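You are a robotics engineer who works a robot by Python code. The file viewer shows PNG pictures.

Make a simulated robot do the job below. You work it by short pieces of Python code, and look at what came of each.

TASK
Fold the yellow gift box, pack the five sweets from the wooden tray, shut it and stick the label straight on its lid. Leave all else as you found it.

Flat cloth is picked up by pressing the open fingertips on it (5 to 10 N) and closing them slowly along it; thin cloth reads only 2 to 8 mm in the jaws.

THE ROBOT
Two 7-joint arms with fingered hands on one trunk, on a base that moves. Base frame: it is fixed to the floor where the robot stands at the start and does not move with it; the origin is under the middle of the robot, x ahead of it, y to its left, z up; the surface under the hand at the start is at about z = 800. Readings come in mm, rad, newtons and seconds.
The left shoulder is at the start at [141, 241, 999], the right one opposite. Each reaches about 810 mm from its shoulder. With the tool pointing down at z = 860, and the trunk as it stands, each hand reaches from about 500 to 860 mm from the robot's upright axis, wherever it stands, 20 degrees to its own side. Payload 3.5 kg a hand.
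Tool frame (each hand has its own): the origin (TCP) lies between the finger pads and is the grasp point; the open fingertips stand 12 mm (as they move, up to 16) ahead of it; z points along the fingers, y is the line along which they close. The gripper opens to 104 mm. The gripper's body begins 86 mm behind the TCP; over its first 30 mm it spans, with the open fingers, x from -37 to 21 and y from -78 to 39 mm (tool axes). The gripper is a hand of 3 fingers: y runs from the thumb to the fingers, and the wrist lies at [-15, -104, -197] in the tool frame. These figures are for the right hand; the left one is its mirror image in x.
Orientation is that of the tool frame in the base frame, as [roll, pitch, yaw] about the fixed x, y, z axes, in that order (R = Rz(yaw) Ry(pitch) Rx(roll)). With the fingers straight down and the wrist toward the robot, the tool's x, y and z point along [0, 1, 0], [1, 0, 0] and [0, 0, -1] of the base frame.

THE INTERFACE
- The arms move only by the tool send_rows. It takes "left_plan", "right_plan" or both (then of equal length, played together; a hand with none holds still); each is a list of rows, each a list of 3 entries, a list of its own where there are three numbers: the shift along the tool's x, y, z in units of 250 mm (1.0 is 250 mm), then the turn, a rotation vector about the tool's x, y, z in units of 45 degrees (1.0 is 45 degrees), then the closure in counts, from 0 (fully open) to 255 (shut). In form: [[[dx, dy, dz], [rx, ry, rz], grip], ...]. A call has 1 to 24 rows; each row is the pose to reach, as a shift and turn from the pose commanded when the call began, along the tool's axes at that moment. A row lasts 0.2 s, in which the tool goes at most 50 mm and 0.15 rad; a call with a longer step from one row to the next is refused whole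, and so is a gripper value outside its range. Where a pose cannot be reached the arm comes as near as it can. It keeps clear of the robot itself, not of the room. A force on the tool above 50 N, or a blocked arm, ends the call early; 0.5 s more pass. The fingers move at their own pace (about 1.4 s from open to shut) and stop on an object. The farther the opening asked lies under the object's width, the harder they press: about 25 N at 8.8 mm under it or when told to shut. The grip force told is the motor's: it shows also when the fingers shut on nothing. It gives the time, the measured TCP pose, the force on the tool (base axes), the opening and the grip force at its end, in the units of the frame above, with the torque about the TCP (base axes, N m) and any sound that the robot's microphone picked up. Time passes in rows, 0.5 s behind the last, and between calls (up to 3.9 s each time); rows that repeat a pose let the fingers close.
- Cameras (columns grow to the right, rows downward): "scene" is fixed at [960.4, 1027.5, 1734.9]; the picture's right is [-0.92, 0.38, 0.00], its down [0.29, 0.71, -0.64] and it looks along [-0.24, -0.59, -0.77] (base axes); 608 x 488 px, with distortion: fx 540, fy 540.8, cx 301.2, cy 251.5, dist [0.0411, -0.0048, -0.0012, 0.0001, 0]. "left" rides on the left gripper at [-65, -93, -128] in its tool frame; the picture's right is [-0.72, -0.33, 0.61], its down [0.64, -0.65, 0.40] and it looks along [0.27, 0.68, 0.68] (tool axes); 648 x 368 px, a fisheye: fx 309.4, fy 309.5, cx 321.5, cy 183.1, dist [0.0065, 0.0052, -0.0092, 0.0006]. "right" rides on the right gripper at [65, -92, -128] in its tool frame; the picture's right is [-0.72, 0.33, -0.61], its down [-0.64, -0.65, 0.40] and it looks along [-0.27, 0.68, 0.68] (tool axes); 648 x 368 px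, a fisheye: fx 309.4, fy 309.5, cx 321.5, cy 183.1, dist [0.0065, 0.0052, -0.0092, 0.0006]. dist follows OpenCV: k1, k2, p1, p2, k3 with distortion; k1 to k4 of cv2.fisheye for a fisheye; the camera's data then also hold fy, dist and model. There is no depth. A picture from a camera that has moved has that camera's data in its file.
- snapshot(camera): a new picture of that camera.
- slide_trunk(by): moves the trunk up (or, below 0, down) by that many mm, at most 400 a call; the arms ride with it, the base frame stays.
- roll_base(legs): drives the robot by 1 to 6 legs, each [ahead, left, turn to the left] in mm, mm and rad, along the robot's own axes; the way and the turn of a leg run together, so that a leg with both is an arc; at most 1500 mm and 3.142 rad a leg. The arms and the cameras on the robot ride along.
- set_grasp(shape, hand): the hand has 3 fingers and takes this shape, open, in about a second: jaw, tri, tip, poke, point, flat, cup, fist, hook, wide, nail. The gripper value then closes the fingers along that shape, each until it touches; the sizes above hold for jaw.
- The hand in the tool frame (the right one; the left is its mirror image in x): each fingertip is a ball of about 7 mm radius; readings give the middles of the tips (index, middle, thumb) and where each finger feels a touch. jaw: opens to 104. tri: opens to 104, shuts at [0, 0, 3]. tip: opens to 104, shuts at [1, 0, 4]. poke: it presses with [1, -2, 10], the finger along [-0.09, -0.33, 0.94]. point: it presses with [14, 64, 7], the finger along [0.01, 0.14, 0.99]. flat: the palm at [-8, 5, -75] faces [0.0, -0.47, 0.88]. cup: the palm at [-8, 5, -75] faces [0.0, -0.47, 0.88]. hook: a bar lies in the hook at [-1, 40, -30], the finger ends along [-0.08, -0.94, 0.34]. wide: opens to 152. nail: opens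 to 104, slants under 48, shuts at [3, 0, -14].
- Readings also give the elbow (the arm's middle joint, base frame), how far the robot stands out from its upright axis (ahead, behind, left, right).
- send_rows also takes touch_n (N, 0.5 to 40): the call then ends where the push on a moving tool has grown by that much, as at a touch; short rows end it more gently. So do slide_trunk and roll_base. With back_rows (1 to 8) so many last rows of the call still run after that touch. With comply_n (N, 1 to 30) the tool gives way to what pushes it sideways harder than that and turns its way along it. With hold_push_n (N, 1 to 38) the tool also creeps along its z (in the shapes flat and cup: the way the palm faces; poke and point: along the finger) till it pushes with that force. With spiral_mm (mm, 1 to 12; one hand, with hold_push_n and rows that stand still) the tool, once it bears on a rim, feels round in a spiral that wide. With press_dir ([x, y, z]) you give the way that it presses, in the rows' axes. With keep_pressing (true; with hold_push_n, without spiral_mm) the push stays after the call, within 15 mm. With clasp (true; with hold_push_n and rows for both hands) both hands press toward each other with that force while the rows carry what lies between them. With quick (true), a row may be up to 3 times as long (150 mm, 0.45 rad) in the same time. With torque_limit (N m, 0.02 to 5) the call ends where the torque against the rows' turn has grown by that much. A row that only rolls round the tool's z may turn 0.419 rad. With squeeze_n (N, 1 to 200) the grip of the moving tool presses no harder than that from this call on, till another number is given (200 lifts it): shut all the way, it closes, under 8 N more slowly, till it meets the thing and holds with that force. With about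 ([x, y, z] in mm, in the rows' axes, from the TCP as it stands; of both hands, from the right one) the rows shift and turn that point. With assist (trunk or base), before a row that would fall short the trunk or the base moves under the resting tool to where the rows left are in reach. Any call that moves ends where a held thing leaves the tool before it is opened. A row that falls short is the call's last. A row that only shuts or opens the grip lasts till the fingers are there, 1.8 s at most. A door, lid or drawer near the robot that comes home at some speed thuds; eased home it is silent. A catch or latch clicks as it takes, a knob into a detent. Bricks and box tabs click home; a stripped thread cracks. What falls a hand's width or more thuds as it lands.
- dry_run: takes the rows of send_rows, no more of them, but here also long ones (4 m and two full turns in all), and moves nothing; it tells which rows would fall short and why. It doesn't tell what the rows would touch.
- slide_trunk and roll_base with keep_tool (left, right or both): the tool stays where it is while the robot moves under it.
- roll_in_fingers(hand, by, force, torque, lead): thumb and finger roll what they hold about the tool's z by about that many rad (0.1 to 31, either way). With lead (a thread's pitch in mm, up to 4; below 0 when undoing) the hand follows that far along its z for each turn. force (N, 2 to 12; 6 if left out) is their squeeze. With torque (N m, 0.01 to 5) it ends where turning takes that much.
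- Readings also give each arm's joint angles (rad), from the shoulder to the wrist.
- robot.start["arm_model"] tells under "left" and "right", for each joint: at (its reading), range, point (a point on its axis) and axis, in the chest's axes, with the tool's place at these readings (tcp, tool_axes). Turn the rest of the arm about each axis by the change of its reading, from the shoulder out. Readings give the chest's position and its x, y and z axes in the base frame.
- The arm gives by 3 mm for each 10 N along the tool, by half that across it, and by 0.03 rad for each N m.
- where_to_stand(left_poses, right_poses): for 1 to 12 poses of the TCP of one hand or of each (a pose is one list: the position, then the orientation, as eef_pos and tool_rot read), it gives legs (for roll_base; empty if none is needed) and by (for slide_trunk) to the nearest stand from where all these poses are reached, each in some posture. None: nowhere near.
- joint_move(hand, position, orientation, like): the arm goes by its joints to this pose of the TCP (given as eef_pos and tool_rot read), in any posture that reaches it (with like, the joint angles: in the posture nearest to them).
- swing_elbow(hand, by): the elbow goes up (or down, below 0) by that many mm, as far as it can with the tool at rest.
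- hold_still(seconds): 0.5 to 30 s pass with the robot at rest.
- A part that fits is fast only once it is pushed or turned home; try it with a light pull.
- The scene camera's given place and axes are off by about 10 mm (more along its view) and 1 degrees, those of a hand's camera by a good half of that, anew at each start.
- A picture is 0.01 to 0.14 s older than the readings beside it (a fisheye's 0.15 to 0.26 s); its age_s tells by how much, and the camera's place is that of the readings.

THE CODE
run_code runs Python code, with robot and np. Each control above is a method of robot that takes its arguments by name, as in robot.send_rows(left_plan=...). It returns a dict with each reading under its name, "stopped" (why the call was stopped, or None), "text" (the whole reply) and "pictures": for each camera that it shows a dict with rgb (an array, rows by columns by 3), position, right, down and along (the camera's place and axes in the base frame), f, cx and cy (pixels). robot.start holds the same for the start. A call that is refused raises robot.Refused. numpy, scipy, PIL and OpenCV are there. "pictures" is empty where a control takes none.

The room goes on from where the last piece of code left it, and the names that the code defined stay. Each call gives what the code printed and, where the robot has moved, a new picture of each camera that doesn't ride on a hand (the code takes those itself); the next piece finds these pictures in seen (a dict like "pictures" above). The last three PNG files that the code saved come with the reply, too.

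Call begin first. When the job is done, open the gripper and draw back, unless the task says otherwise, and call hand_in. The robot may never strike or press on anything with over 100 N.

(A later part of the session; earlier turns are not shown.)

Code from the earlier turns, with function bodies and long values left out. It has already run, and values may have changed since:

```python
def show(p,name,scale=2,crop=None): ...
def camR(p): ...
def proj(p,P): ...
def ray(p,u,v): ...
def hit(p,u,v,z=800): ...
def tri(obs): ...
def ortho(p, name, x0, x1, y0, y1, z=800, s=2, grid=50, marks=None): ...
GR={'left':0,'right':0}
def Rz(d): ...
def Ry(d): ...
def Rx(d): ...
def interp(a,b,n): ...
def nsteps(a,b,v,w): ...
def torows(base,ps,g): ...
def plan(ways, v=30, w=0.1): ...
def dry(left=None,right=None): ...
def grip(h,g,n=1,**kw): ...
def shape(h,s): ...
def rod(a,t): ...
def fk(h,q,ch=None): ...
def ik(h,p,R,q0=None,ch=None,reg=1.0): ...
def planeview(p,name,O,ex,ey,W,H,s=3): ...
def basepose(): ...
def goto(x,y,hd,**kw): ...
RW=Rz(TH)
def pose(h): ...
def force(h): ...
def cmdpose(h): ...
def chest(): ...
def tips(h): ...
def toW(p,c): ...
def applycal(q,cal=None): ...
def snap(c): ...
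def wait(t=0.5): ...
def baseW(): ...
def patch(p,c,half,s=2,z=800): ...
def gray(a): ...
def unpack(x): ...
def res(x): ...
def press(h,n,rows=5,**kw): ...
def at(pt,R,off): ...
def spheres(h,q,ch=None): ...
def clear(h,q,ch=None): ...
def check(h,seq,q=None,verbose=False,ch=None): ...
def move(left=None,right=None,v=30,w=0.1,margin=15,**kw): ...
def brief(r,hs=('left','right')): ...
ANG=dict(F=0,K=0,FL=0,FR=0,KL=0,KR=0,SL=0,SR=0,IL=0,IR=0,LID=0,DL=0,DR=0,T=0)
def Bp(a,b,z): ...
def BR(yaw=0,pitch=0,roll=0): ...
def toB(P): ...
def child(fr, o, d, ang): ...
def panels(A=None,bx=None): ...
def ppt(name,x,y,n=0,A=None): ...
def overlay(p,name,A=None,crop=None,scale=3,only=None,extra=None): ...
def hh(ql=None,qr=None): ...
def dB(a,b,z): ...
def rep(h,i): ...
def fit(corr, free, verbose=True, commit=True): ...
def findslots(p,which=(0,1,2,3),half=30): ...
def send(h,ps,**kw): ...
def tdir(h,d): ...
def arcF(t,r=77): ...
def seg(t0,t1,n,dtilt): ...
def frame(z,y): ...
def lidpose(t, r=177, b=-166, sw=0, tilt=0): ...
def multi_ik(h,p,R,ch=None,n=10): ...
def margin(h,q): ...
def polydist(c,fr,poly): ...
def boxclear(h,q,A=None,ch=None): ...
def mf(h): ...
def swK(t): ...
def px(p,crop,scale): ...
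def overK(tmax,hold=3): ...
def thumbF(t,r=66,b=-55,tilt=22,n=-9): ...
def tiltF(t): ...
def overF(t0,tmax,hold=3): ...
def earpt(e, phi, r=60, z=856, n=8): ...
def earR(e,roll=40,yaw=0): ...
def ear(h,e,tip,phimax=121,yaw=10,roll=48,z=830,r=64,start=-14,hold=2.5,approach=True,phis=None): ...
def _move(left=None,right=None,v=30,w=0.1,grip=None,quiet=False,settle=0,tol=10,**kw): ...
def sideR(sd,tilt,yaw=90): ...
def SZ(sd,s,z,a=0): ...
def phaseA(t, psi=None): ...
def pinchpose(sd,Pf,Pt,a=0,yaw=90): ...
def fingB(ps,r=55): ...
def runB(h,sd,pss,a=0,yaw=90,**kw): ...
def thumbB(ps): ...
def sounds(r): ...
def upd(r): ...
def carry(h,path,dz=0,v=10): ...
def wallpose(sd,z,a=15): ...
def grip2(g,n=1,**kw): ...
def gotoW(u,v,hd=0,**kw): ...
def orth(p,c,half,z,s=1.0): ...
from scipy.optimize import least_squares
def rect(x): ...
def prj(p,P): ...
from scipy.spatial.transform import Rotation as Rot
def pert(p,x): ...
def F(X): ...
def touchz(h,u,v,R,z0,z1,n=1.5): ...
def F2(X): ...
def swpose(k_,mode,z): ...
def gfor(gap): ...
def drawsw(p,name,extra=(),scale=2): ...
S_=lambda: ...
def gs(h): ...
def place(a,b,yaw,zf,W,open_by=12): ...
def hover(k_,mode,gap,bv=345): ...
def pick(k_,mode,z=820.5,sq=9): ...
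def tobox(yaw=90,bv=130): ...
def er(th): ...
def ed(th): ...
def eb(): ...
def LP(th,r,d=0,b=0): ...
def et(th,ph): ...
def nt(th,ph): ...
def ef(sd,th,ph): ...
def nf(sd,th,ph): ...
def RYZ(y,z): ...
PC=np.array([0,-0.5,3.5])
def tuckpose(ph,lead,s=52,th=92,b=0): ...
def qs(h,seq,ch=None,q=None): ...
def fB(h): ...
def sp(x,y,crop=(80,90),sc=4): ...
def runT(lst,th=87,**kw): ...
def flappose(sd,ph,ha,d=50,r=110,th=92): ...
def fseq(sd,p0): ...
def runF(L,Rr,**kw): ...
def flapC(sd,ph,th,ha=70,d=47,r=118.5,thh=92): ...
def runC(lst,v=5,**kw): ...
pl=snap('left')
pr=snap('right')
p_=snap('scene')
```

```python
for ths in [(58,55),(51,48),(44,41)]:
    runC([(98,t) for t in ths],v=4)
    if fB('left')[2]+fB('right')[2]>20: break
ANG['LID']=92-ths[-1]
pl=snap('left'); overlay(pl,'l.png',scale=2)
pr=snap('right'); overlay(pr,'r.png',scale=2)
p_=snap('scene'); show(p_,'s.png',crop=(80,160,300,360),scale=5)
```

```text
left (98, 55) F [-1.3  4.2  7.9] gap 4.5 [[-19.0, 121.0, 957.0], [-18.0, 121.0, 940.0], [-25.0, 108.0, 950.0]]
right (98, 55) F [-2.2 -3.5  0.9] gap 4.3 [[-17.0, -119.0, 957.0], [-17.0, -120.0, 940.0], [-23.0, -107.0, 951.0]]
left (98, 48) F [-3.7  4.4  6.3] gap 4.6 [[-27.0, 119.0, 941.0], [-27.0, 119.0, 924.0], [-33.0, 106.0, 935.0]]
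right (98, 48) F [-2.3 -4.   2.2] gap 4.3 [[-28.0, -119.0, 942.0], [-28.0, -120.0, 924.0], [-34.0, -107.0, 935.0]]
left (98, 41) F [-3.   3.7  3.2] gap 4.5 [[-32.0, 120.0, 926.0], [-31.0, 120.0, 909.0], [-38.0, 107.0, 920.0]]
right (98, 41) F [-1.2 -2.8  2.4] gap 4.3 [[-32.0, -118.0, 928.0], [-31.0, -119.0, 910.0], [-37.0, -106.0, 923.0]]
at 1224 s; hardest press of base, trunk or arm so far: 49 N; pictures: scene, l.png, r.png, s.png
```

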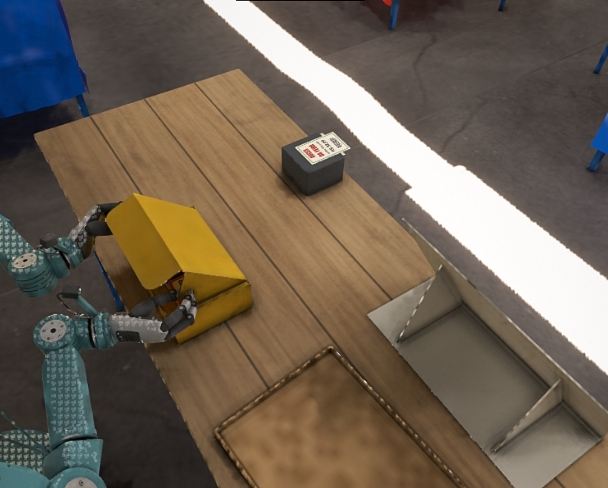

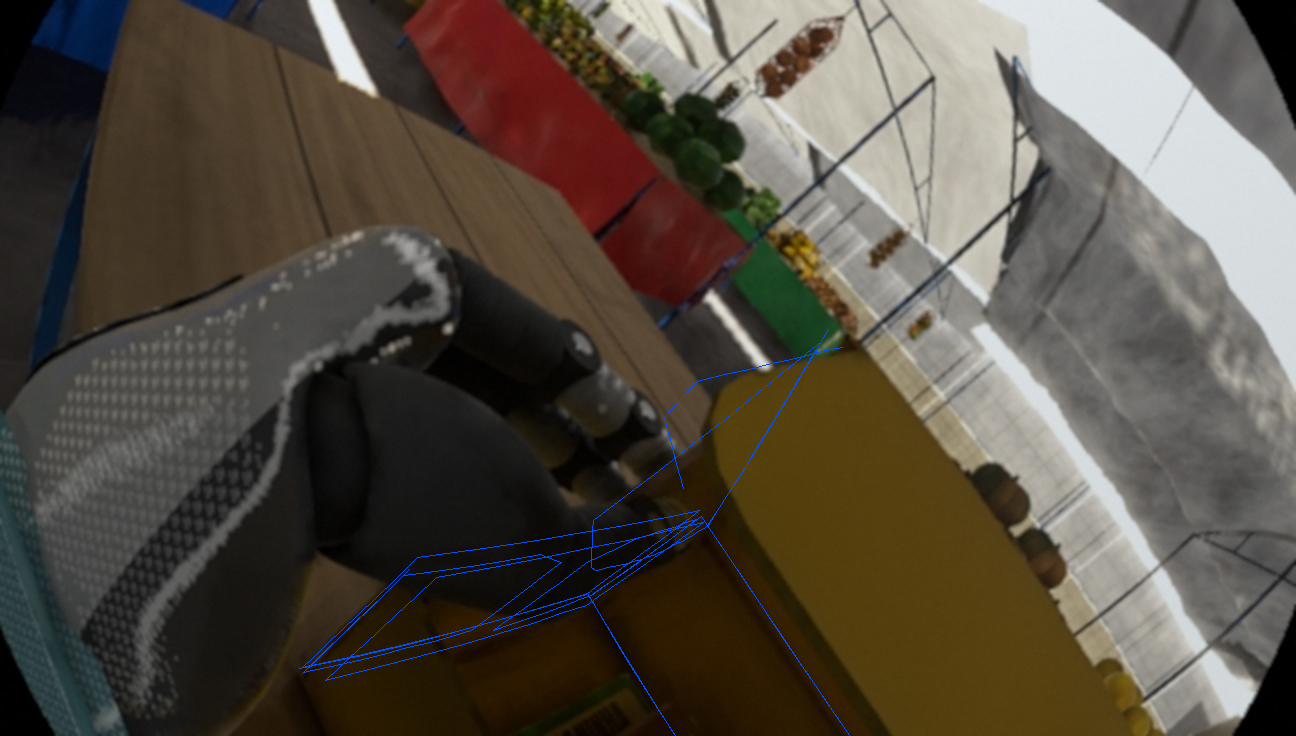

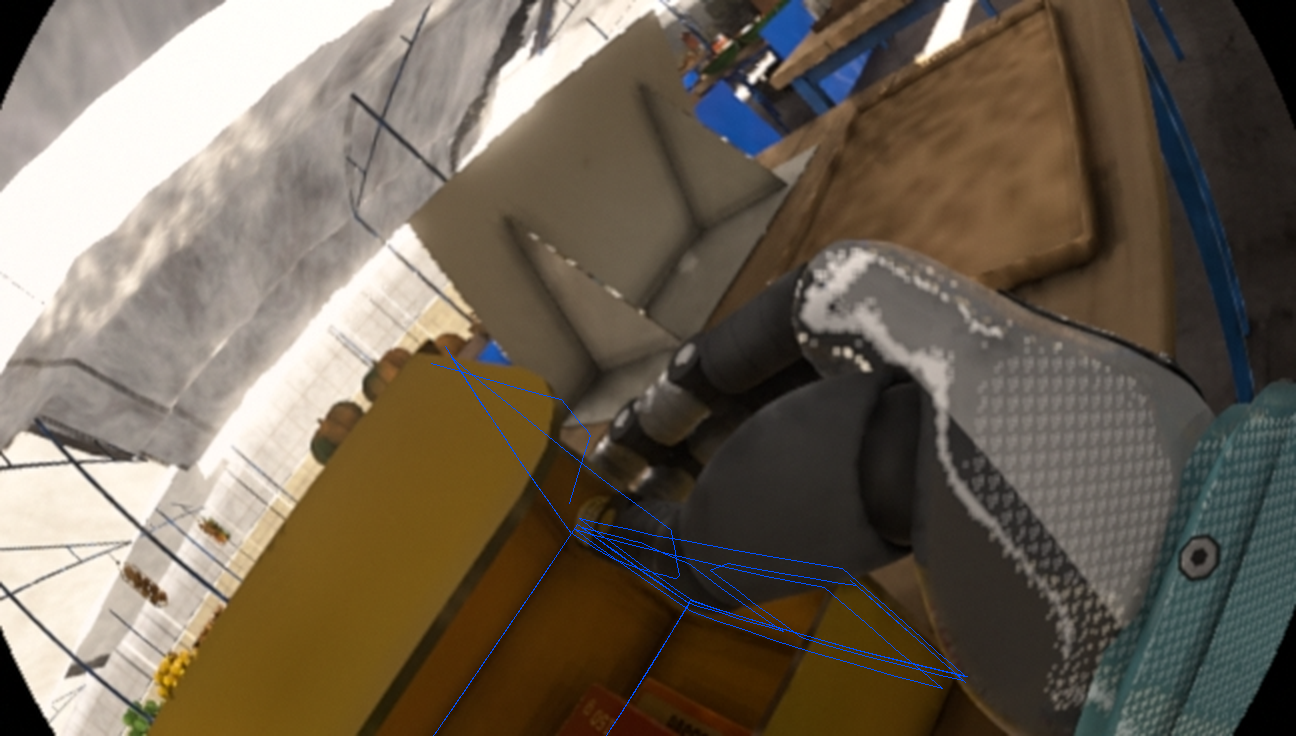

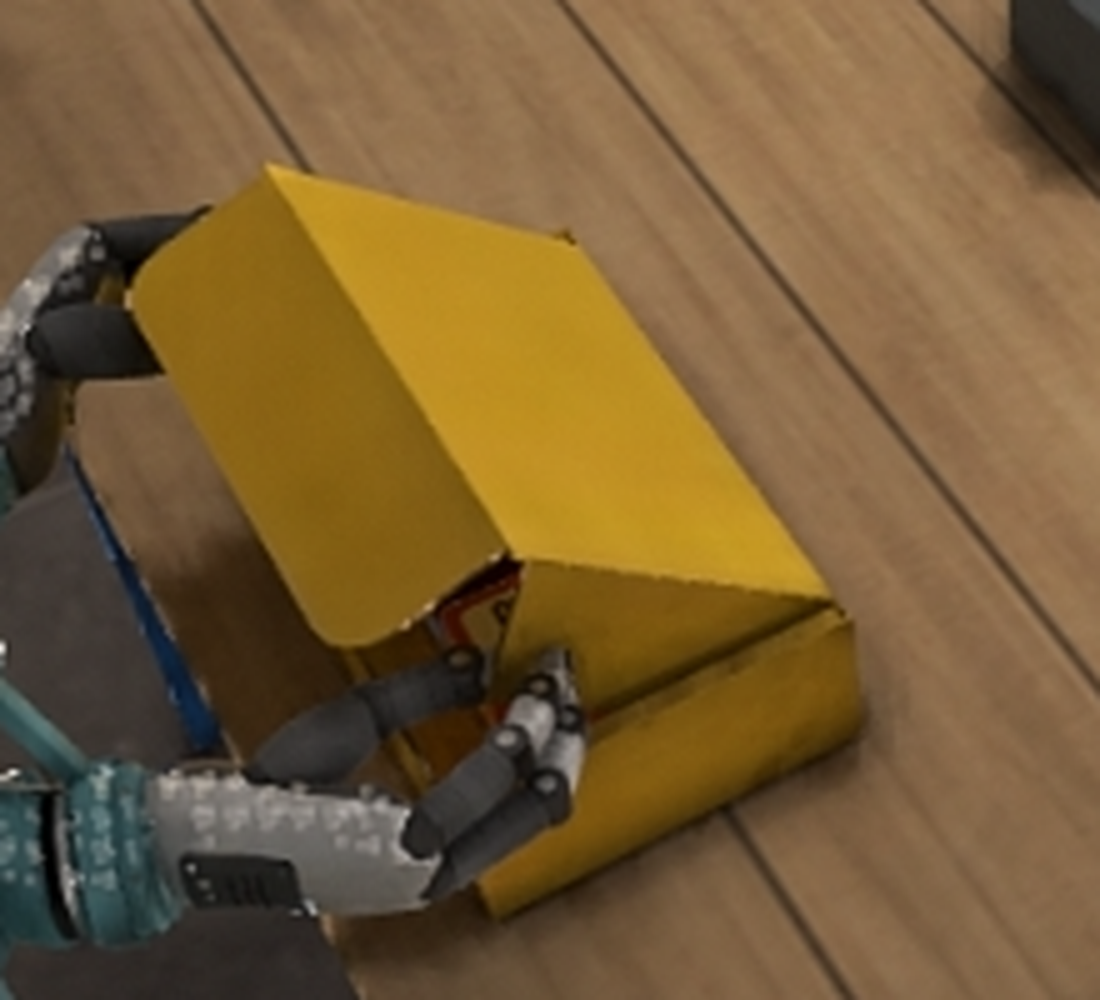

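```python
runC([(98,38),(98,35)],v=3)
grip('right',gfor(8),2); print(fB('left'),fB('right'))
P,R=flapC(-1,98,35)
move(right=(P+dB(0,-9,0),R),v=4,quiet=True); print(fB('left'),fB('right'),S_()['right_touch'],[toB(t).round(0).tolist() for t in tips('right')])
grip('right',gfor(18),2); print(fB('left'),fB('right'),S_()['right_touch'],[toB(t).round(0).tolist() for t in tips('right')])
p_=snap('scene'); show(p_,'s.png',crop=(80,160,300,360),scale=5)
```

```text
left (98, 35) F [-1.8  2.1  3.9] gap 4.6 [[-35.0, 121.0, 913.0], [-35.0, 120.0, 897.0], [-41.0, 108.0, 908.0]]
right (98, 35) F [ 0.7 -2.4  1.8] gap 3.6 [[-35.0, -119.0, 913.0], [-35.0, -120.0, 896.0], [-40.0, -107.0, 906.0]]
[-2.5  3.4  2.4] [-0.8 -1.4 -0.1]
[-1.   1.2  3.9] [ 1.3  2.6 -0.3] [None, None, [-0.2, -4.9, -0.1]] [[-35.0, -128.0, 913.0], [-35.0, -129.0, 896.0], [-41.0, -110.0, 907.0]]
Traceback (most recent call last):
  File "code147", line 5, in <module>
    grip('right',gfor(18),2); print(fB('left'),fB('right'),S_()['right_touch'],[toB(t).round(0).tolist() for t in tips('right')])
                                                           ~~~~^^^^^^^^^^^^^^^
KeyError: 'right_touch'
at 1228 s; hardest press of base, trunk or arm so far: 49 N; pictures: scene
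```

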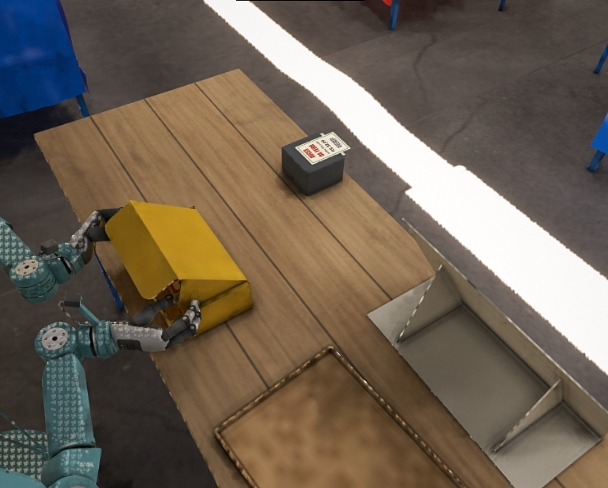

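```python
P,R=cmdpose('right')
move(right=(P+dB(-35,0,2),R),v=10,quiet=True); print(fB('right'))
move(right=(P+dB(-75,-50,8),R),v=20,quiet=True); print(fB('right'),fB('left'))
P,R=flapC(1,98,35)
move(left=(P+dB(0,4,0),R),v=3,quiet=True); print(fB('left'))
grip('left',gfor(8),2); print(fB('left'),S_().get('left_touch'))
move(left=(P+dB(0,7,0),R),v=3,quiet=True)
grip('left',gfor(18),2); print(fB('left'),S_().get('left_touch'),[toB(t).round(0).tolist() for t in tips('left')])
wait(1)
ANG['DL']=90; ANG['DR']=90; ANG['LID']=57; ANG['T']=66
p_=snap('scene'); overlay(p_,'s.png',crop=(80,160,300,360),scale=5)
pr=snap('right'); overlay(pr,'r.png',scale=2)
```

```text
[-0.1  0.5  0.2]
[-0.  -0.2  0. ] [-0.2  2.3  2.9]
[ 0.4 -3.6  1.4]
[ 0.3 -1.3  0.3] [None, None, [0.6, -2.3, 0.0]]
[-0.  -0.7 -0.7] None [[-31.0, 133.0, 914.0], [-32.0, 133.0, 897.0], [-45.0, 101.0, 909.0]]
at 1235 s; hardest press of base, trunk or arm so far: 49 N; pictures: scene, s.png, r.png
```

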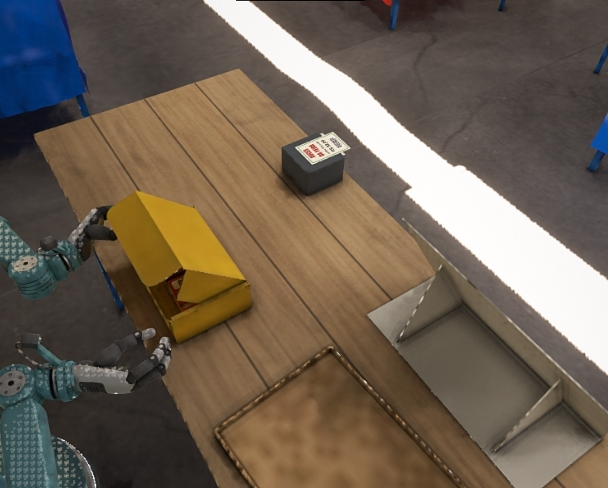

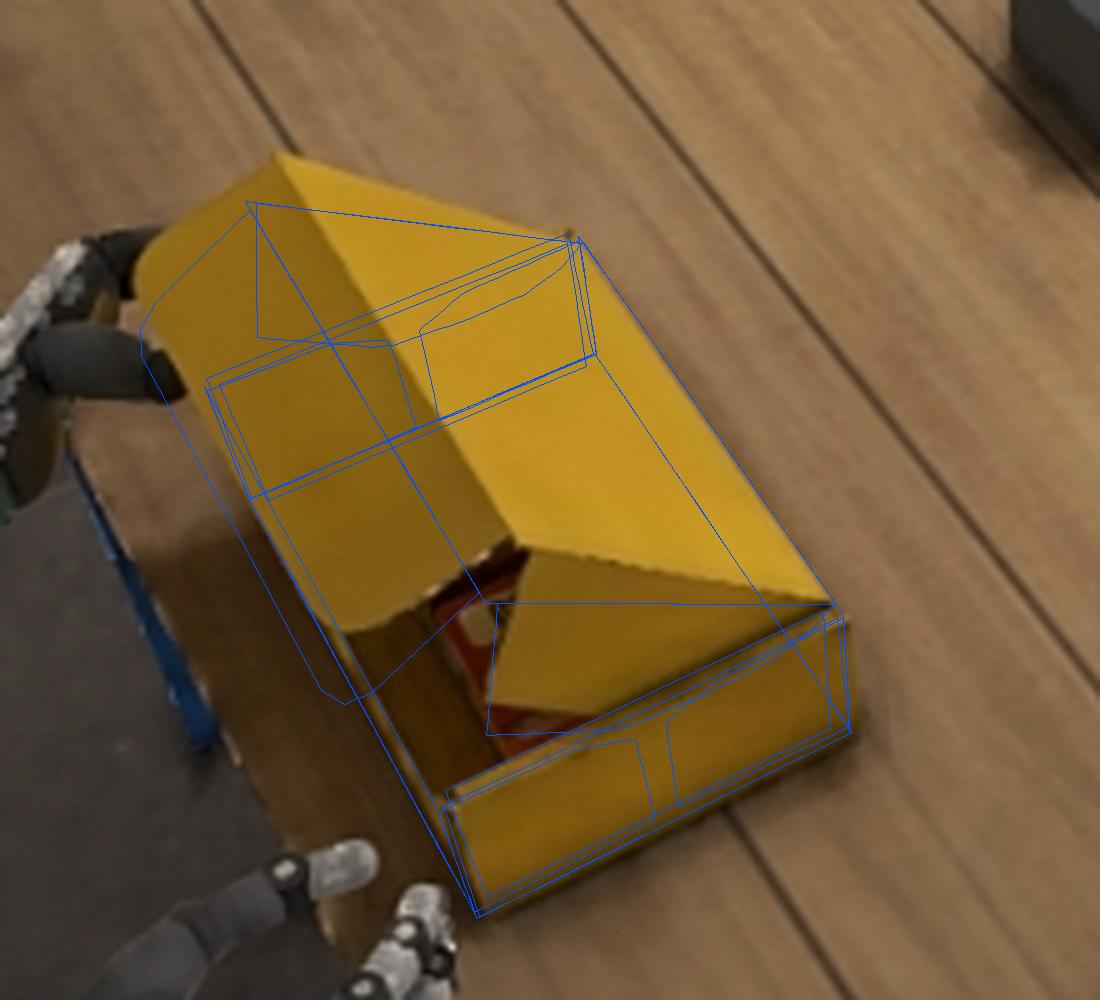

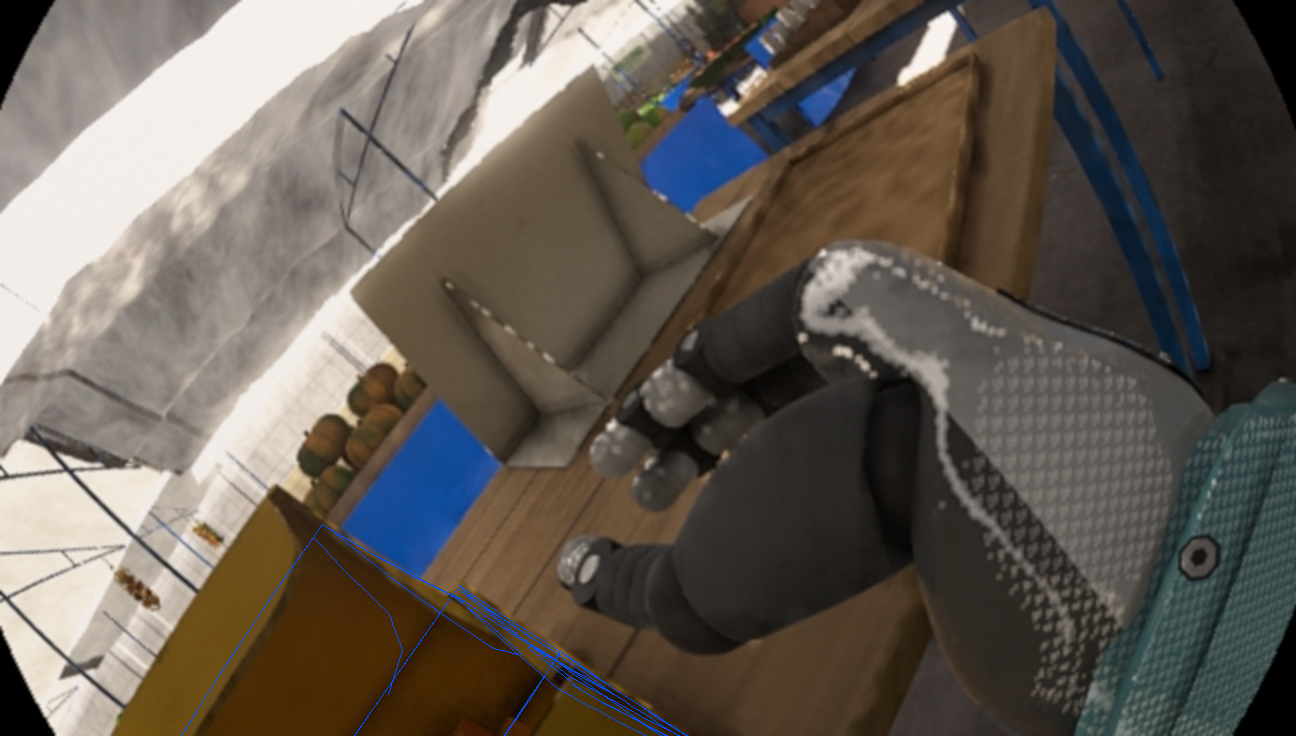

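```python
P,R=cmdpose('left')
move(left=(P+dB(-35,0,2),R),v=10,quiet=True); print(fB('left'))
move(left=(P+dB(-75,50,8),R),v=20,quiet=True)
move(left=flappose(1,20,25,150,90),right=flappose(-1,20,25,150,90),v=30,w=0.12,quiet=True) if False else None
wl=(Bp(-70,270,980),flappose(1,20,25)[1]); wr=(Bp(-70,-270,980),flappose(-1,20,25)[1])
move(left=wl,right=wr,v=30,w=0.12,quiet=True)
move(right=(Bp(-70,-230,1040),BR(50)),left=(Bp(-70,250,960),BR(-65)),v=40,w=0.14,quiet=True); wait(0.5)
print(S_()['left_joint angles'],S_()['right_joint angles'])
ANG['LID']=47; ANG['T']=64
p_=snap('scene'); overlay(p_,'s.png',crop=(80,160,300,360),scale=5)
pr=snap('right'); overlay(pr,'r.png',scale=2)
pl=snap('left'); overlay(pl,'l.png',scale=2)
```

```text
[-0.6  0.8 -0.3]
[1.89, 1.061, -1.571, 1.684, -1.169, 1.093, 2.564] [2.538, 0.958, -2.169, 1.754, -1.005, 0.923, 2.887]
at 1244 s; hardest press of base, trunk or arm so far: 49 N; pictures: scene, s.png, r.png, l.png
```

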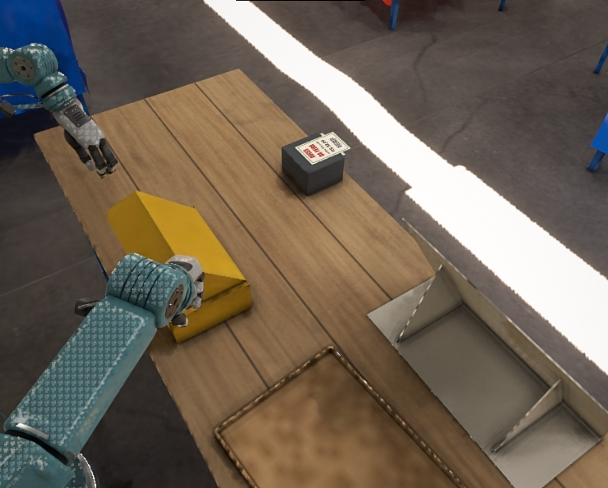

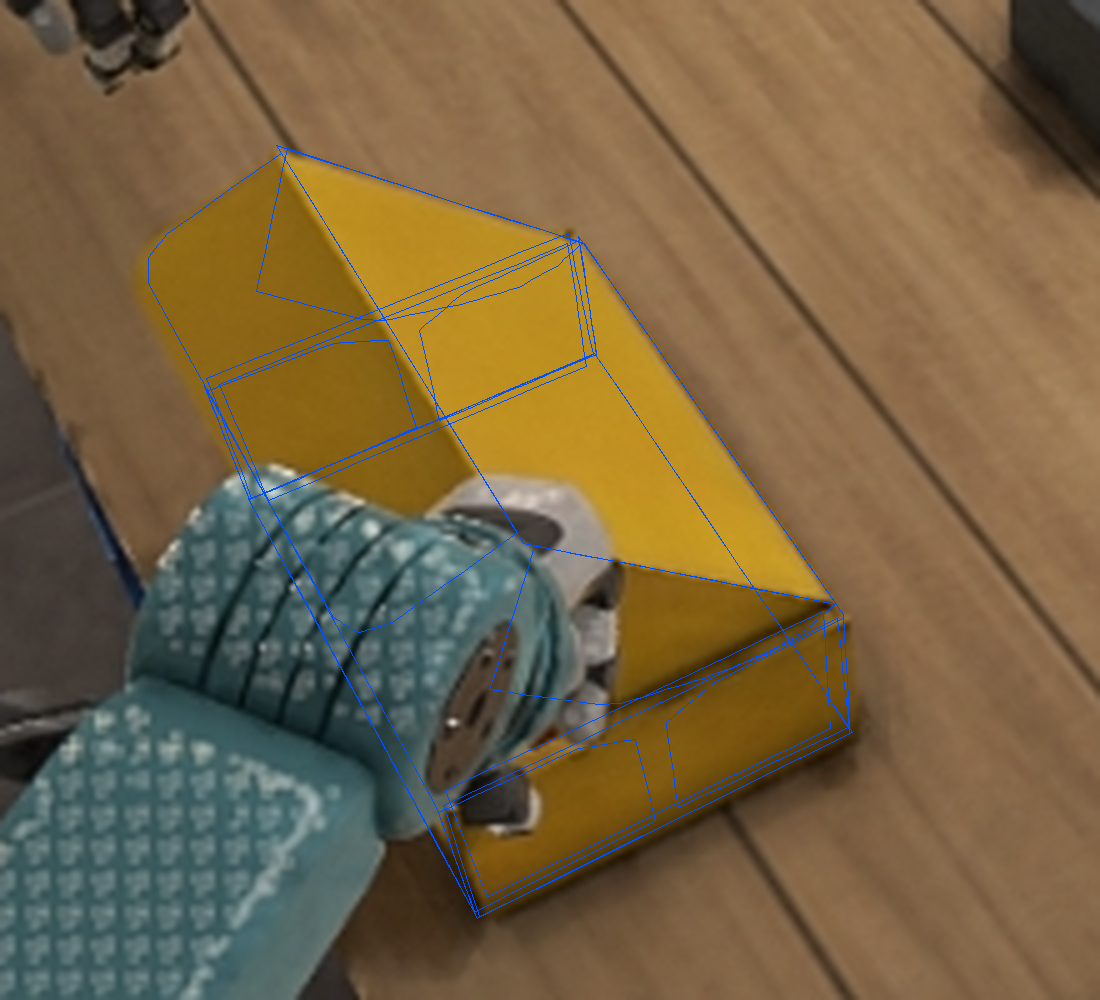

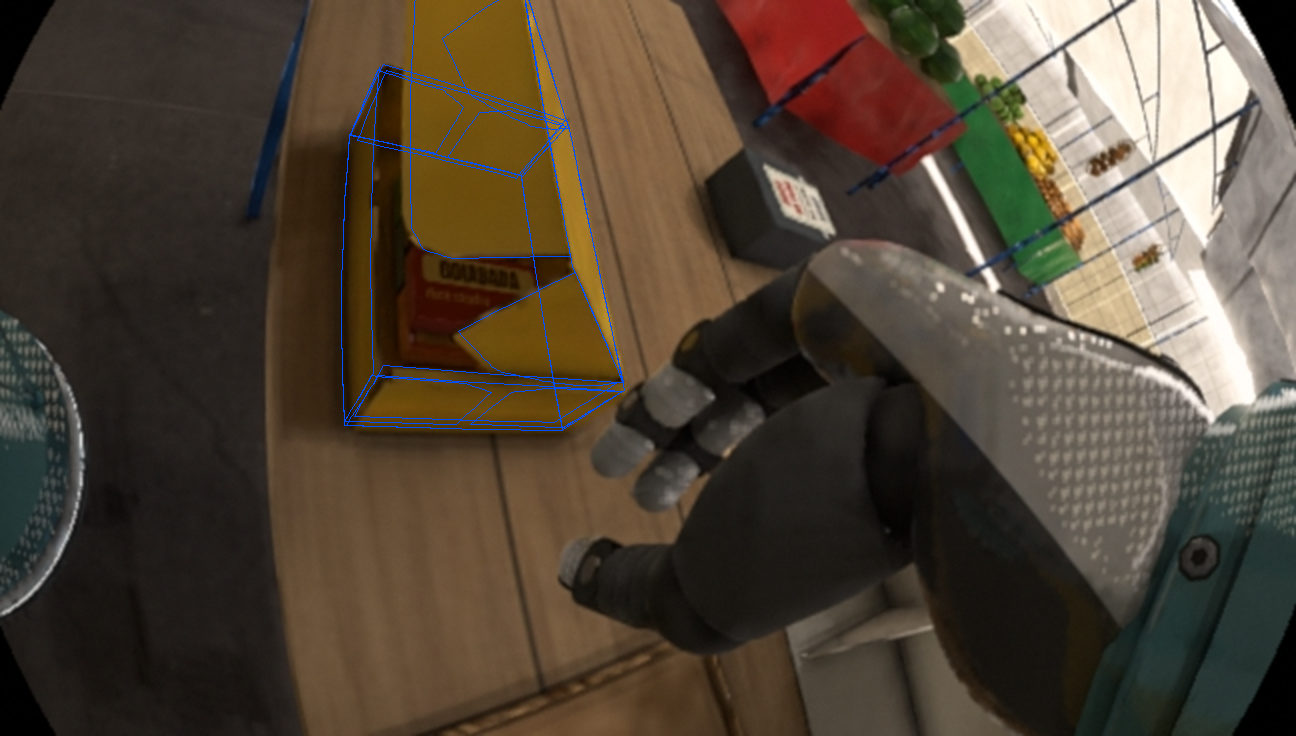

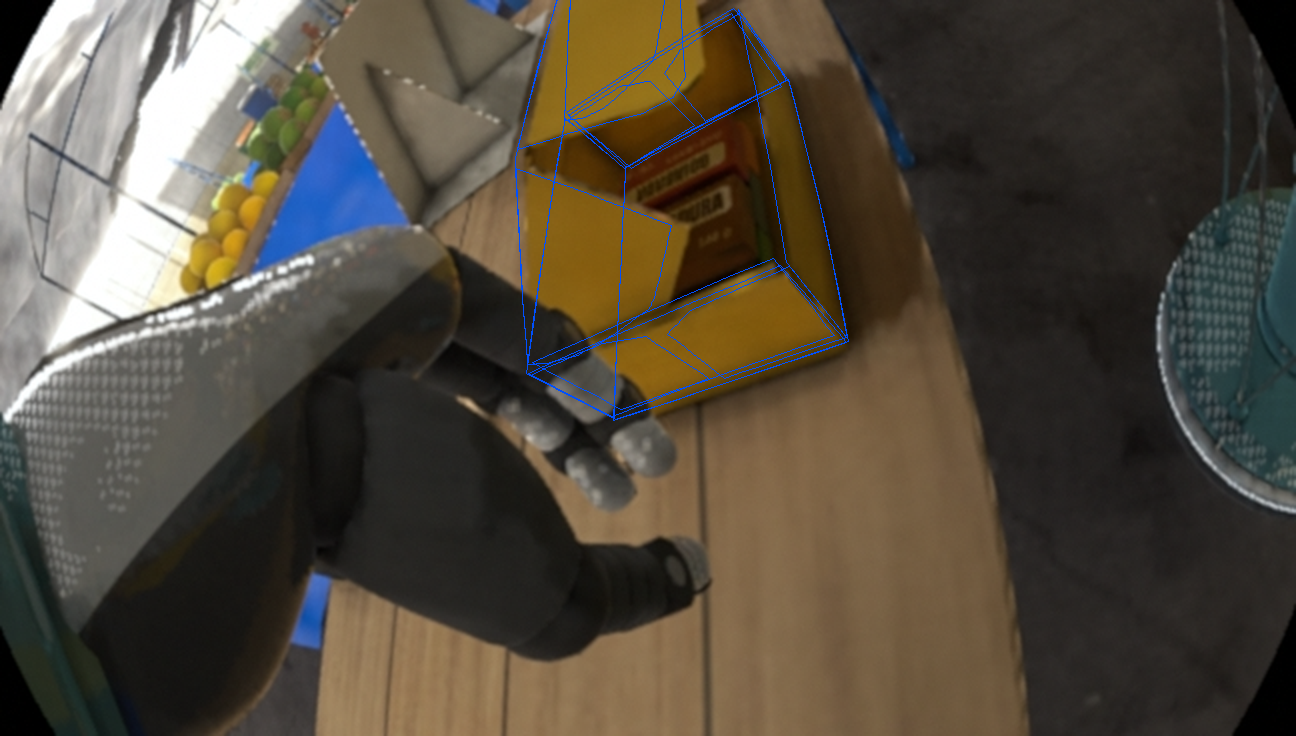

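```python
def edgefit():
    obs=[(pr,[(402,5),(400,100),(402,190)],2,(0,0)),(pl,[(701,5),(704,50)],2,(0,0)),(p_,[(137,290),(170,350),(205,412)],5,(80,160))]
    def f(x):
        th,ph,L=x; o=[]
        line=np.array([LP(th,161,0,b)+L*et(th,ph) for b in np.linspace(-111,111,223)])
        for p,pts,sc,off in obs:
            q=prj(p,line)
            for t in pts:
                t=(np.array(t)+.5)/sc-.5+off; i=np.clip(np.argmin(np.linalg.norm(q-t,axis=1)),1,221); d=q[i+1]-q[i-1]; d/=np.linalg.norm(d); o.append(np.cross(d,t-q[i]))
        o.append((th-44.3)/0.3); return o
    s=least_squares(f,[44,64,69]); print(s.x,s.fun.round(1))
edgefit()
move(right=(Bp(-100,-340,1100),BR(60)),left=(Bp(-100,340,1100),BR(-60)),v=40,w=0.14,quiet=True)
print(S_()['left_joint angles'],S_()['right_joint angles'])
def jmove(h,P,R,like):
    Pb=RW@P; Rb=RW@R
    e=Rot.from_matrix(Rb).as_euler('xyz')
    r=robot.joint_move(hand=h,position=[float(x) for x in Pb],orientation=[float(x) for x in e],like=[float(x) for x in like]); upd(r); print(r['stopped'],S_()[h+'_joint angles'],toB(pose(h)[0]).round())
print(RW@pose('right')[0],S_()['right_eef_pos'])
for h,sd in [('right',-1),('left',1)]:
    o=ik(h,Bp(-100,sd*340,1100),BR(-sd*60),np.array([2.0,0.9,-1.4,1.7,1.8,-1.1,0.])); print(h,np.round(o[0],2).tolist(),o[1:])
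```

```text
[44.3 72.2 74.3] [-1.   1.   3.  -1.5 -0.4 -0.9 -0.9 -0.7 -0. ]
[2.176, 1.157, -1.48, 1.508, -1.049, 1.499, 2.552] [2.595, 1.136, -2.056, 1.518, -0.853, 1.342, 2.454]
[ 954.7  642.1 1099.1] [954.7, 642.1, 1099.1]
right [2.06, 1.16, -1.31, 1.51, 2.04, -1.55, -0.56] (np.float64(0.0033210135553355578), np.float64(0.0014906655385222068))
left [2.05, 1.15, -1.31, 1.51, 2.04, -1.54, -0.55] (np.float64(0.0033125168122920884), np.float64(0.0014942901444226493))
at 1246 s; hardest press of base, trunk or arm so far: 49 N; pictures: scene
```

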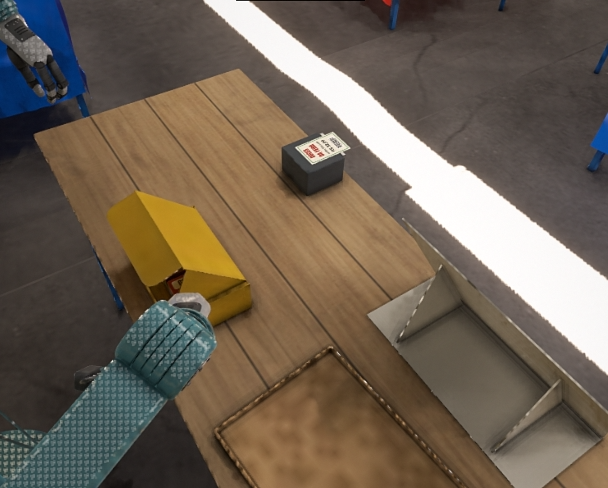

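```python
jmove('right',Bp(-100,-340,1100),BR(60),[2.06,1.16,-1.31,1.51,2.04,-1.55,-0.56])
jmove('left',Bp(-100,340,1100),BR(-60),[2.06,1.16,-1.31,1.51,2.04,-1.55,-0.56])
def twopt(Pf,Pt):
    y=Pf-Pt; dist=np.linalg.norm(y); y/=dist; z=np.cross(eb(),y); z=z*np.sign(-z[2]+z@dB(1,0,0))
    R=RYZ(y,z); P=(Pf+Pt)/2-R@np.array([0,0,3.0]); return (P,R),(103.7-(dist-14.5))/0.41
def Dpts(th,ph,s=56,rf=138): return LP(th,rf,-8.5),LP(th,161)+s*et(th,ph)+8.5*nt(th,ph)
for th,ph in [(50,55),(44,68),(35,72),(31,85),(30,97),(29,105),(24,105),(21,105)]:
    (P,R),g=twopt(*Dpts(th,ph)); print(th,ph,toB(P).round(),round(g),'pitch',round(np.degrees(np.arcsin(R[2,1]))),'thumb',toB(Dpts(th,ph)[1]).round(),'tip',toB(LP(th,161)+74*et(th,ph)).round(),'wrist',toB(P+R@np.array([-15,-104,-197])).round())
seqD=[twopt(*Dpts(th,ph))[0] for th,ph in [(50,55),(35,72),(30,97),(21,105)]]
d=dry(right=[(Bp(-70,-100,1080),BR(20))]+seqD); qs('right',[(Bp(-70,-100,1080),BR(20))]+seqD)
```

```text
None [2.07, 1.155, -1.293, 1.51, 2.039, -1.566, -0.545] [-100. -339. 1099.]
None [1.991, 1.133, -1.196, 1.503, 2.002, -1.59, -0.538] [-100.  339. 1099.]
50 55 [ -35.    0. 1000.] 95 pitch -11 thumb [ -74.    0. 1005.] tip [-92.   0. 995.] wrist [ -98.  -15. 1214.]
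44 68 [-46.   0. 980.] 100 pitch 4 thumb [-85.   0. 975.] tip [-98.   0. 960.] wrist [-163.  -15. 1170.]
35 72 [-60.   0. 957.] 102 pitch 16 thumb [-96.   0. 943.] tip [-105.    0.  926.] wrist [-214.  -15. 1118.]
31 85 [-62.  -0. 941.] 110 pitch 29 thumb [-92.  -0. 921.] tip [-96.  -0. 901.] wrist [-249.  -15. 1062.]
30 97 [-58.  -0. 935.] 119 pitch 39 thumb [-83.   0. 910.] tip [-83.   0. 890.] wrist [-264.  -15. 1021.]
29 105 [-56.   0. 930.] 125 pitch 47 thumb [-77.   0. 904.] tip [-73.   0. 884.] wrist [-271.  -15.  990.]
24 105 [-60.   0. 918.] 125 pitch 52 thumb [-79.  -0. 890.] tip [-73.  -0. 870.] wrist [-279.  -15.  959.]
21 105 [-62.  -0. 910.] 125 pitch 55 thumb [-79.  -0. 881.] tip [-72.   0. 862.] wrist [-283.  -15.  939.]
every row is in reach
right fingertips at the last pose, as now bent (base frame): [[964.0, 295.0, 920.0], [961.0, 312.0, 920.0], [983.0, 305.0, 893.0]]
[ -70. -100. 1080.] [2.06, 0.63, -1.34, 1.84, 1.39, -1.48, 0.89] [0. 0.]
[ -35.    0. 1000.] [1.98, 0.18, -1.48, 1.39, 1.32, -1.57, 1.21] [0. 0.]
[-60.   0. 957.] [1.89, 0.28, -1.63, 1.96, 0.73, -1.61, 1.69] [0. 0.]
[-58.  -0. 935.] [1.82, 0.21, -1.9, 2.08, 0.19, -1.79, 1.94] [0. 0.]
[-62.  -0. 910.] [1.73, 0.11, -2.12, 2.01, -0.14, -1.95, 2.07] [0. 0.]
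at 1255 s; hardest press of base, trunk or arm so far: 49 N; pictures: scene
```

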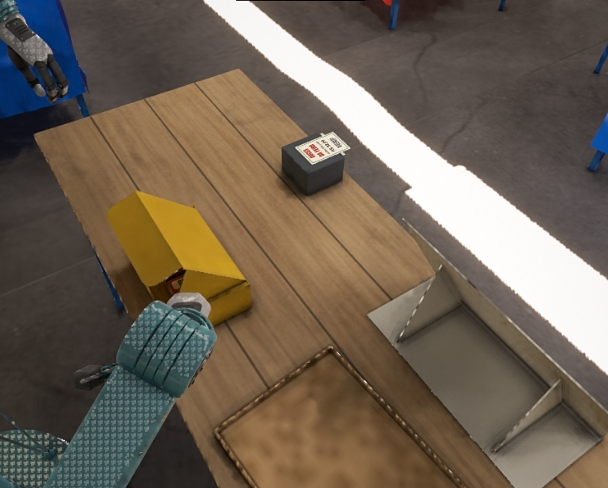

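```python
def sendg(h,lst,**kw):
    P0,R0=cmdpose(h); rows=[]
    for (P,R),g in lst:
        rows.append([list(R0.T@(P-P0)/250),list(Rot.from_matrix(R0.T@R).as_rotvec()/(np.pi/4)),int(round(g))])
    rows=[[[float(a) for a in r[0]],[float(a) for a in r[1]],r[2]] for r in rows]
    d=robot.dry_run(**{h+'_plan':rows})
    if 'every row is in reach' not in d['text']: raise RuntimeError(d['text'])
    r=robot.send_rows(**{h+'_plan':rows},**kw); GR[h]=rows[-1][2]; upd(r); return r
def runD(p0,p1,n,**kw):
    lst=[twopt(*Dpts(*(np.array(p0)+(np.array(p1)-np.array(p0))*t))) for t in np.linspace(0,1,n+1)[1:]]
    r=sendg('right',lst+[lst[-1]],**kw)
    print(p1,r['stopped'],'F',fB('right'),gs('right')[:2],[toB(t).round(0).tolist() for t in tips('right')],'want',[toB(t).round(0).tolist() for t in Dpts(*p1)],[t is not None for t in S_().get('right_touch',[])])
print(GR)
(P,R),g=twopt(*Dpts(52,58))
move(right=(Bp(-70,-100,1080),BR(20)),left=(Bp(-70,250,940),BR(-70)),v=40,w=0.14,quiet=True)
grip('right',int(g),1,squeeze_n=20)
move(right=(P+[0,0,30],R),v=30,quiet=True); move(right=(P,R),v=15,quiet=True)
runD((52,58),(43,68),6)
runD((43,68),(34,74),6)
runD((34,74),(31,88),7)
runD((31,88),(30.5,97),6)
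wait(0.5); ANG['LID']=92-30.5; ANG['T']=97
p_=snap('scene'); overlay(p_,'s.png',crop=(80,160,300,360),scale=5)
pr=snap('right'); overlay(pr,'r.png',scale=2)
pl=snap('left'); overlay(pl,'l.png',scale=2)
```

```text
{'left': 209, 'right': 209}
(43, 68) None F [0.5 0.5 0.2] (63.6, 0.0) [[-12.0, 5.0, 975.0], [-12.0, -12.0, 977.0], [-90.0, -0.0, 970.0]] want [[-9.0, -0.0, 978.0], [-86.0, 0.0, 972.0]] [False, False, True]
(34, 74) None F [-0.4  0.6  1.4] (60.1, 0.0) [[-24.0, 5.0, 962.0], [-24.0, -12.0, 961.0], [-95.0, -2.0, 939.0]] want [[-24.0, -0.0, 962.0], [-96.0, -0.0, 939.0]] [False, False, True]
(31, 88) None F [-0.7 -1.1  2.4] (58.1, 0.0) [[-29.0, 7.0, 957.0], [-29.0, -10.0, 956.0], [-91.0, -0.0, 918.0]] want [[-28.0, -0.0, 956.0], [-90.0, -0.0, 919.0]] [False, False, True]
(30.5, 97) None F [-2.6  0.5  1.5] (56.5, 0.0) [[-29.0, 6.0, 955.0], [-29.0, -10.0, 956.0], [-85.0, 1.0, 910.0]] want [[-29.0, -0.0, 955.0], [-83.0, -0.0, 912.0]] [False, False, True]
at 1268 s; hardest press of base, trunk or arm so far: 49 N; pictures: scene, s.png, r.png, l.png
```

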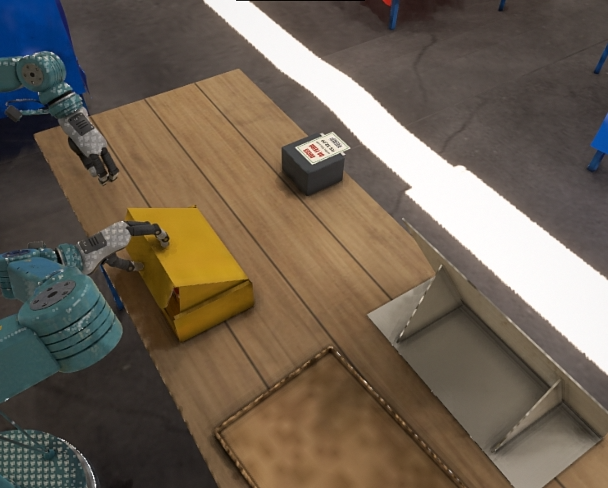

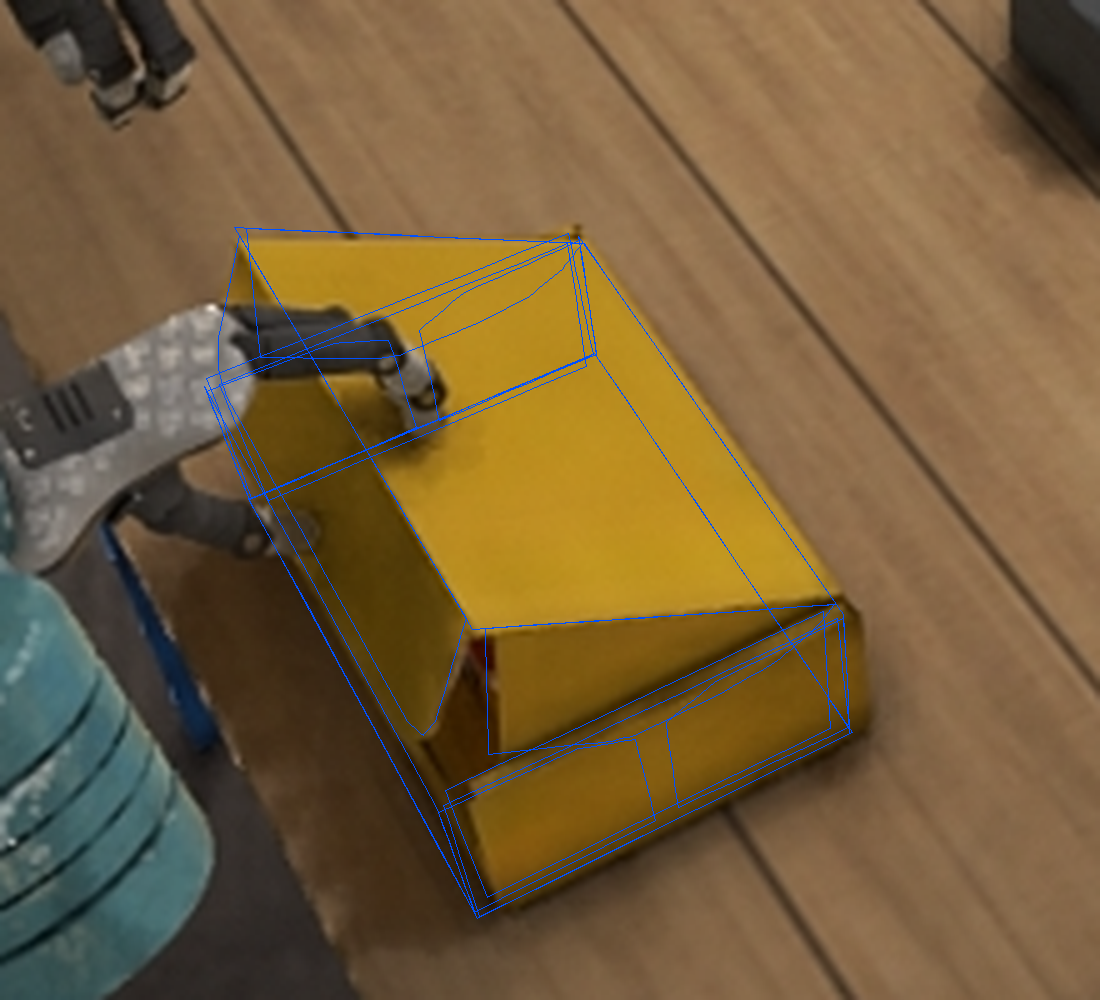

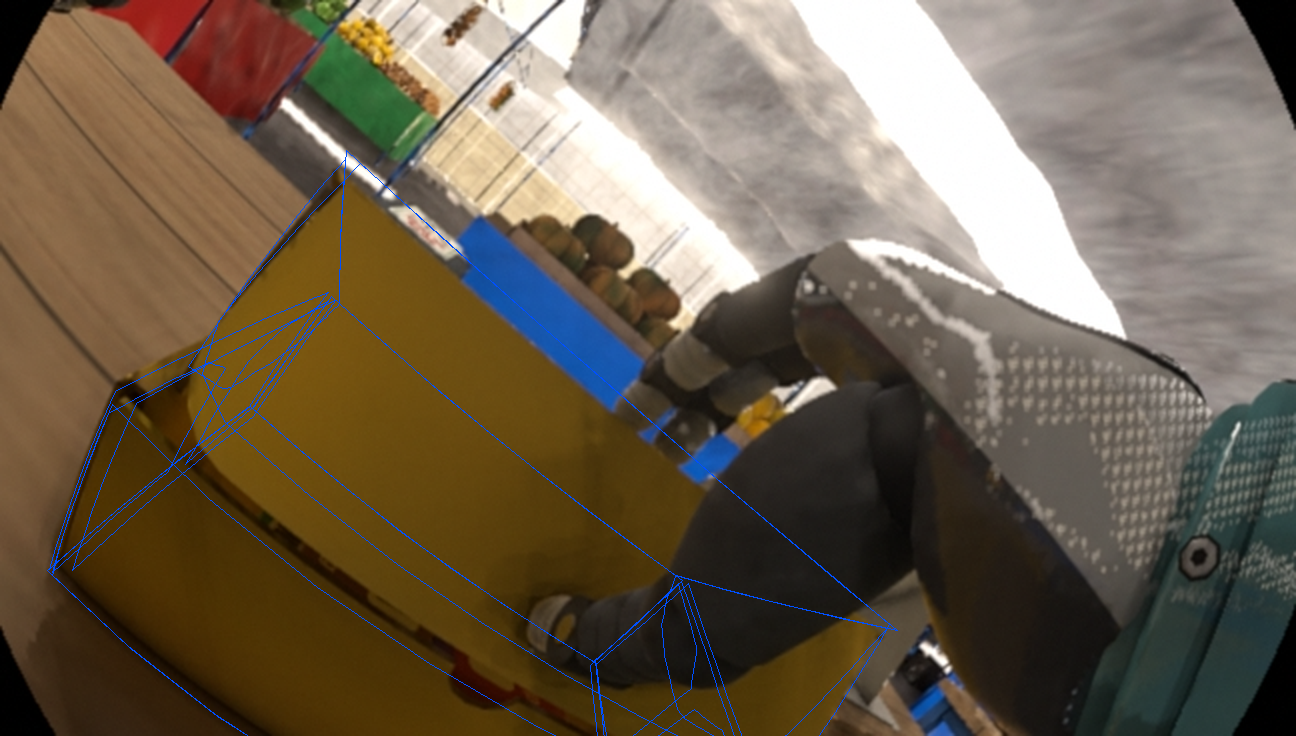

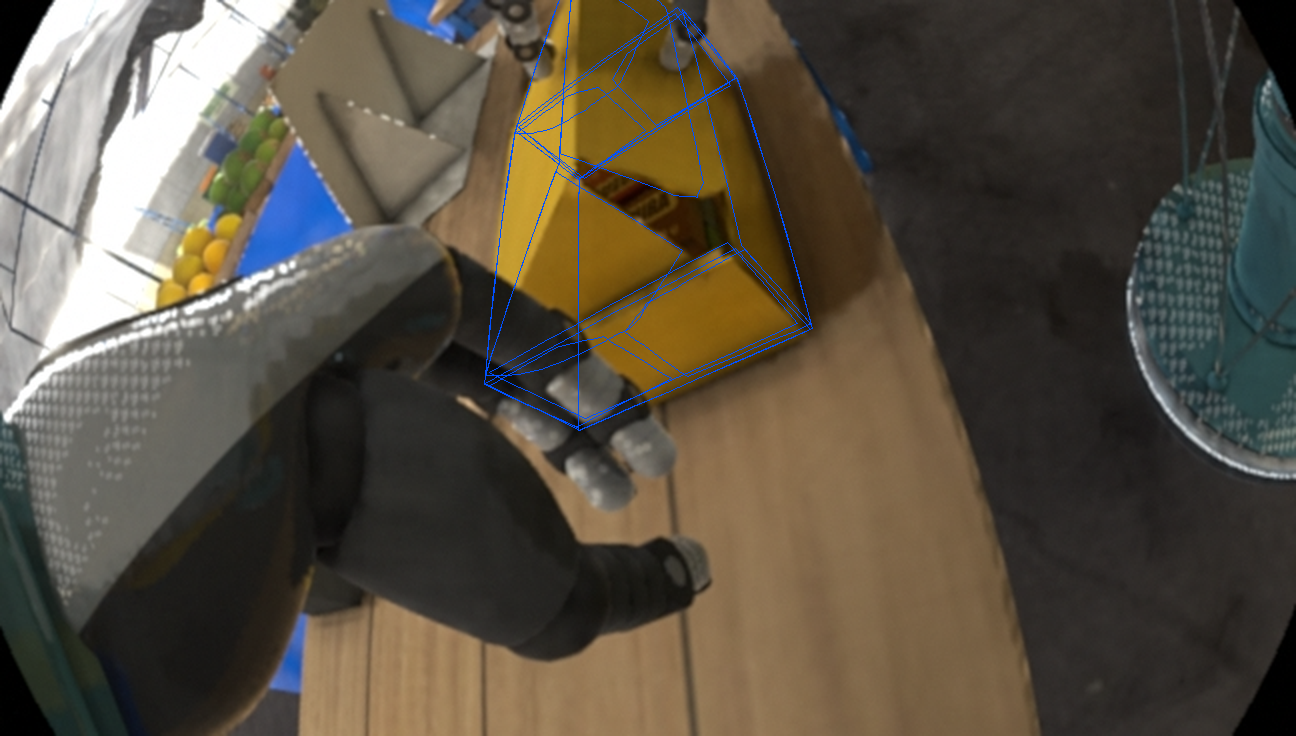

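```python
runD((30.5,97),(34,74),6)
runD((34,74),(52,55),8)
P,R=cmdpose('right')
move(right=(P+dB(-30,-40,50),R),left=(Bp(-110,290,1020),BR(-70)),v=30,quiet=True)
move(right=(Bp(-130,-150,1060),BR(20)),v=35,quiet=True)
print([toB(pose(h)[0]).round() for h in ['left','right']])
p_=snap('scene'); overlay(p_,'s.png',crop=(80,160,300,360),scale=5)
b0=baseW(); 
for h in ['left','right']:
    rel=Rz(-b0[2])@(pose(h)[0]-[b0[0],b0[1],0]); print(h,toB(Rz(155)@rel+[1535,80,0]).round())
```

```text
(34, 74) None F [0.  0.1 0.1] (60.6, 0.1) [[-24.0, 6.0, 962.0], [-23.0, -12.0, 962.0], [-95.0, -0.0, 938.0]] want [[-24.0, -0.0, 962.0], [-96.0, -0.0, 939.0]] []
(52, 55) None F [0.4 0.3 0.1] (65.0, 0.1) [[6.0, 6.0, 990.0], [6.0, -11.0, 991.0], [-71.0, 0.0, 1011.0]] want [[7.0, -0.0, 992.0], [-70.0, -0.0, 1010.0]] []
[array([-110.,  289., 1021.]), array([-129., -150., 1062.])]
left [ -10.   89. 1021.]
right [-213. -300. 1062.]
at 1275 s; hardest press of base, trunk or arm so far: 49 N; pictures: scene, s.png
```

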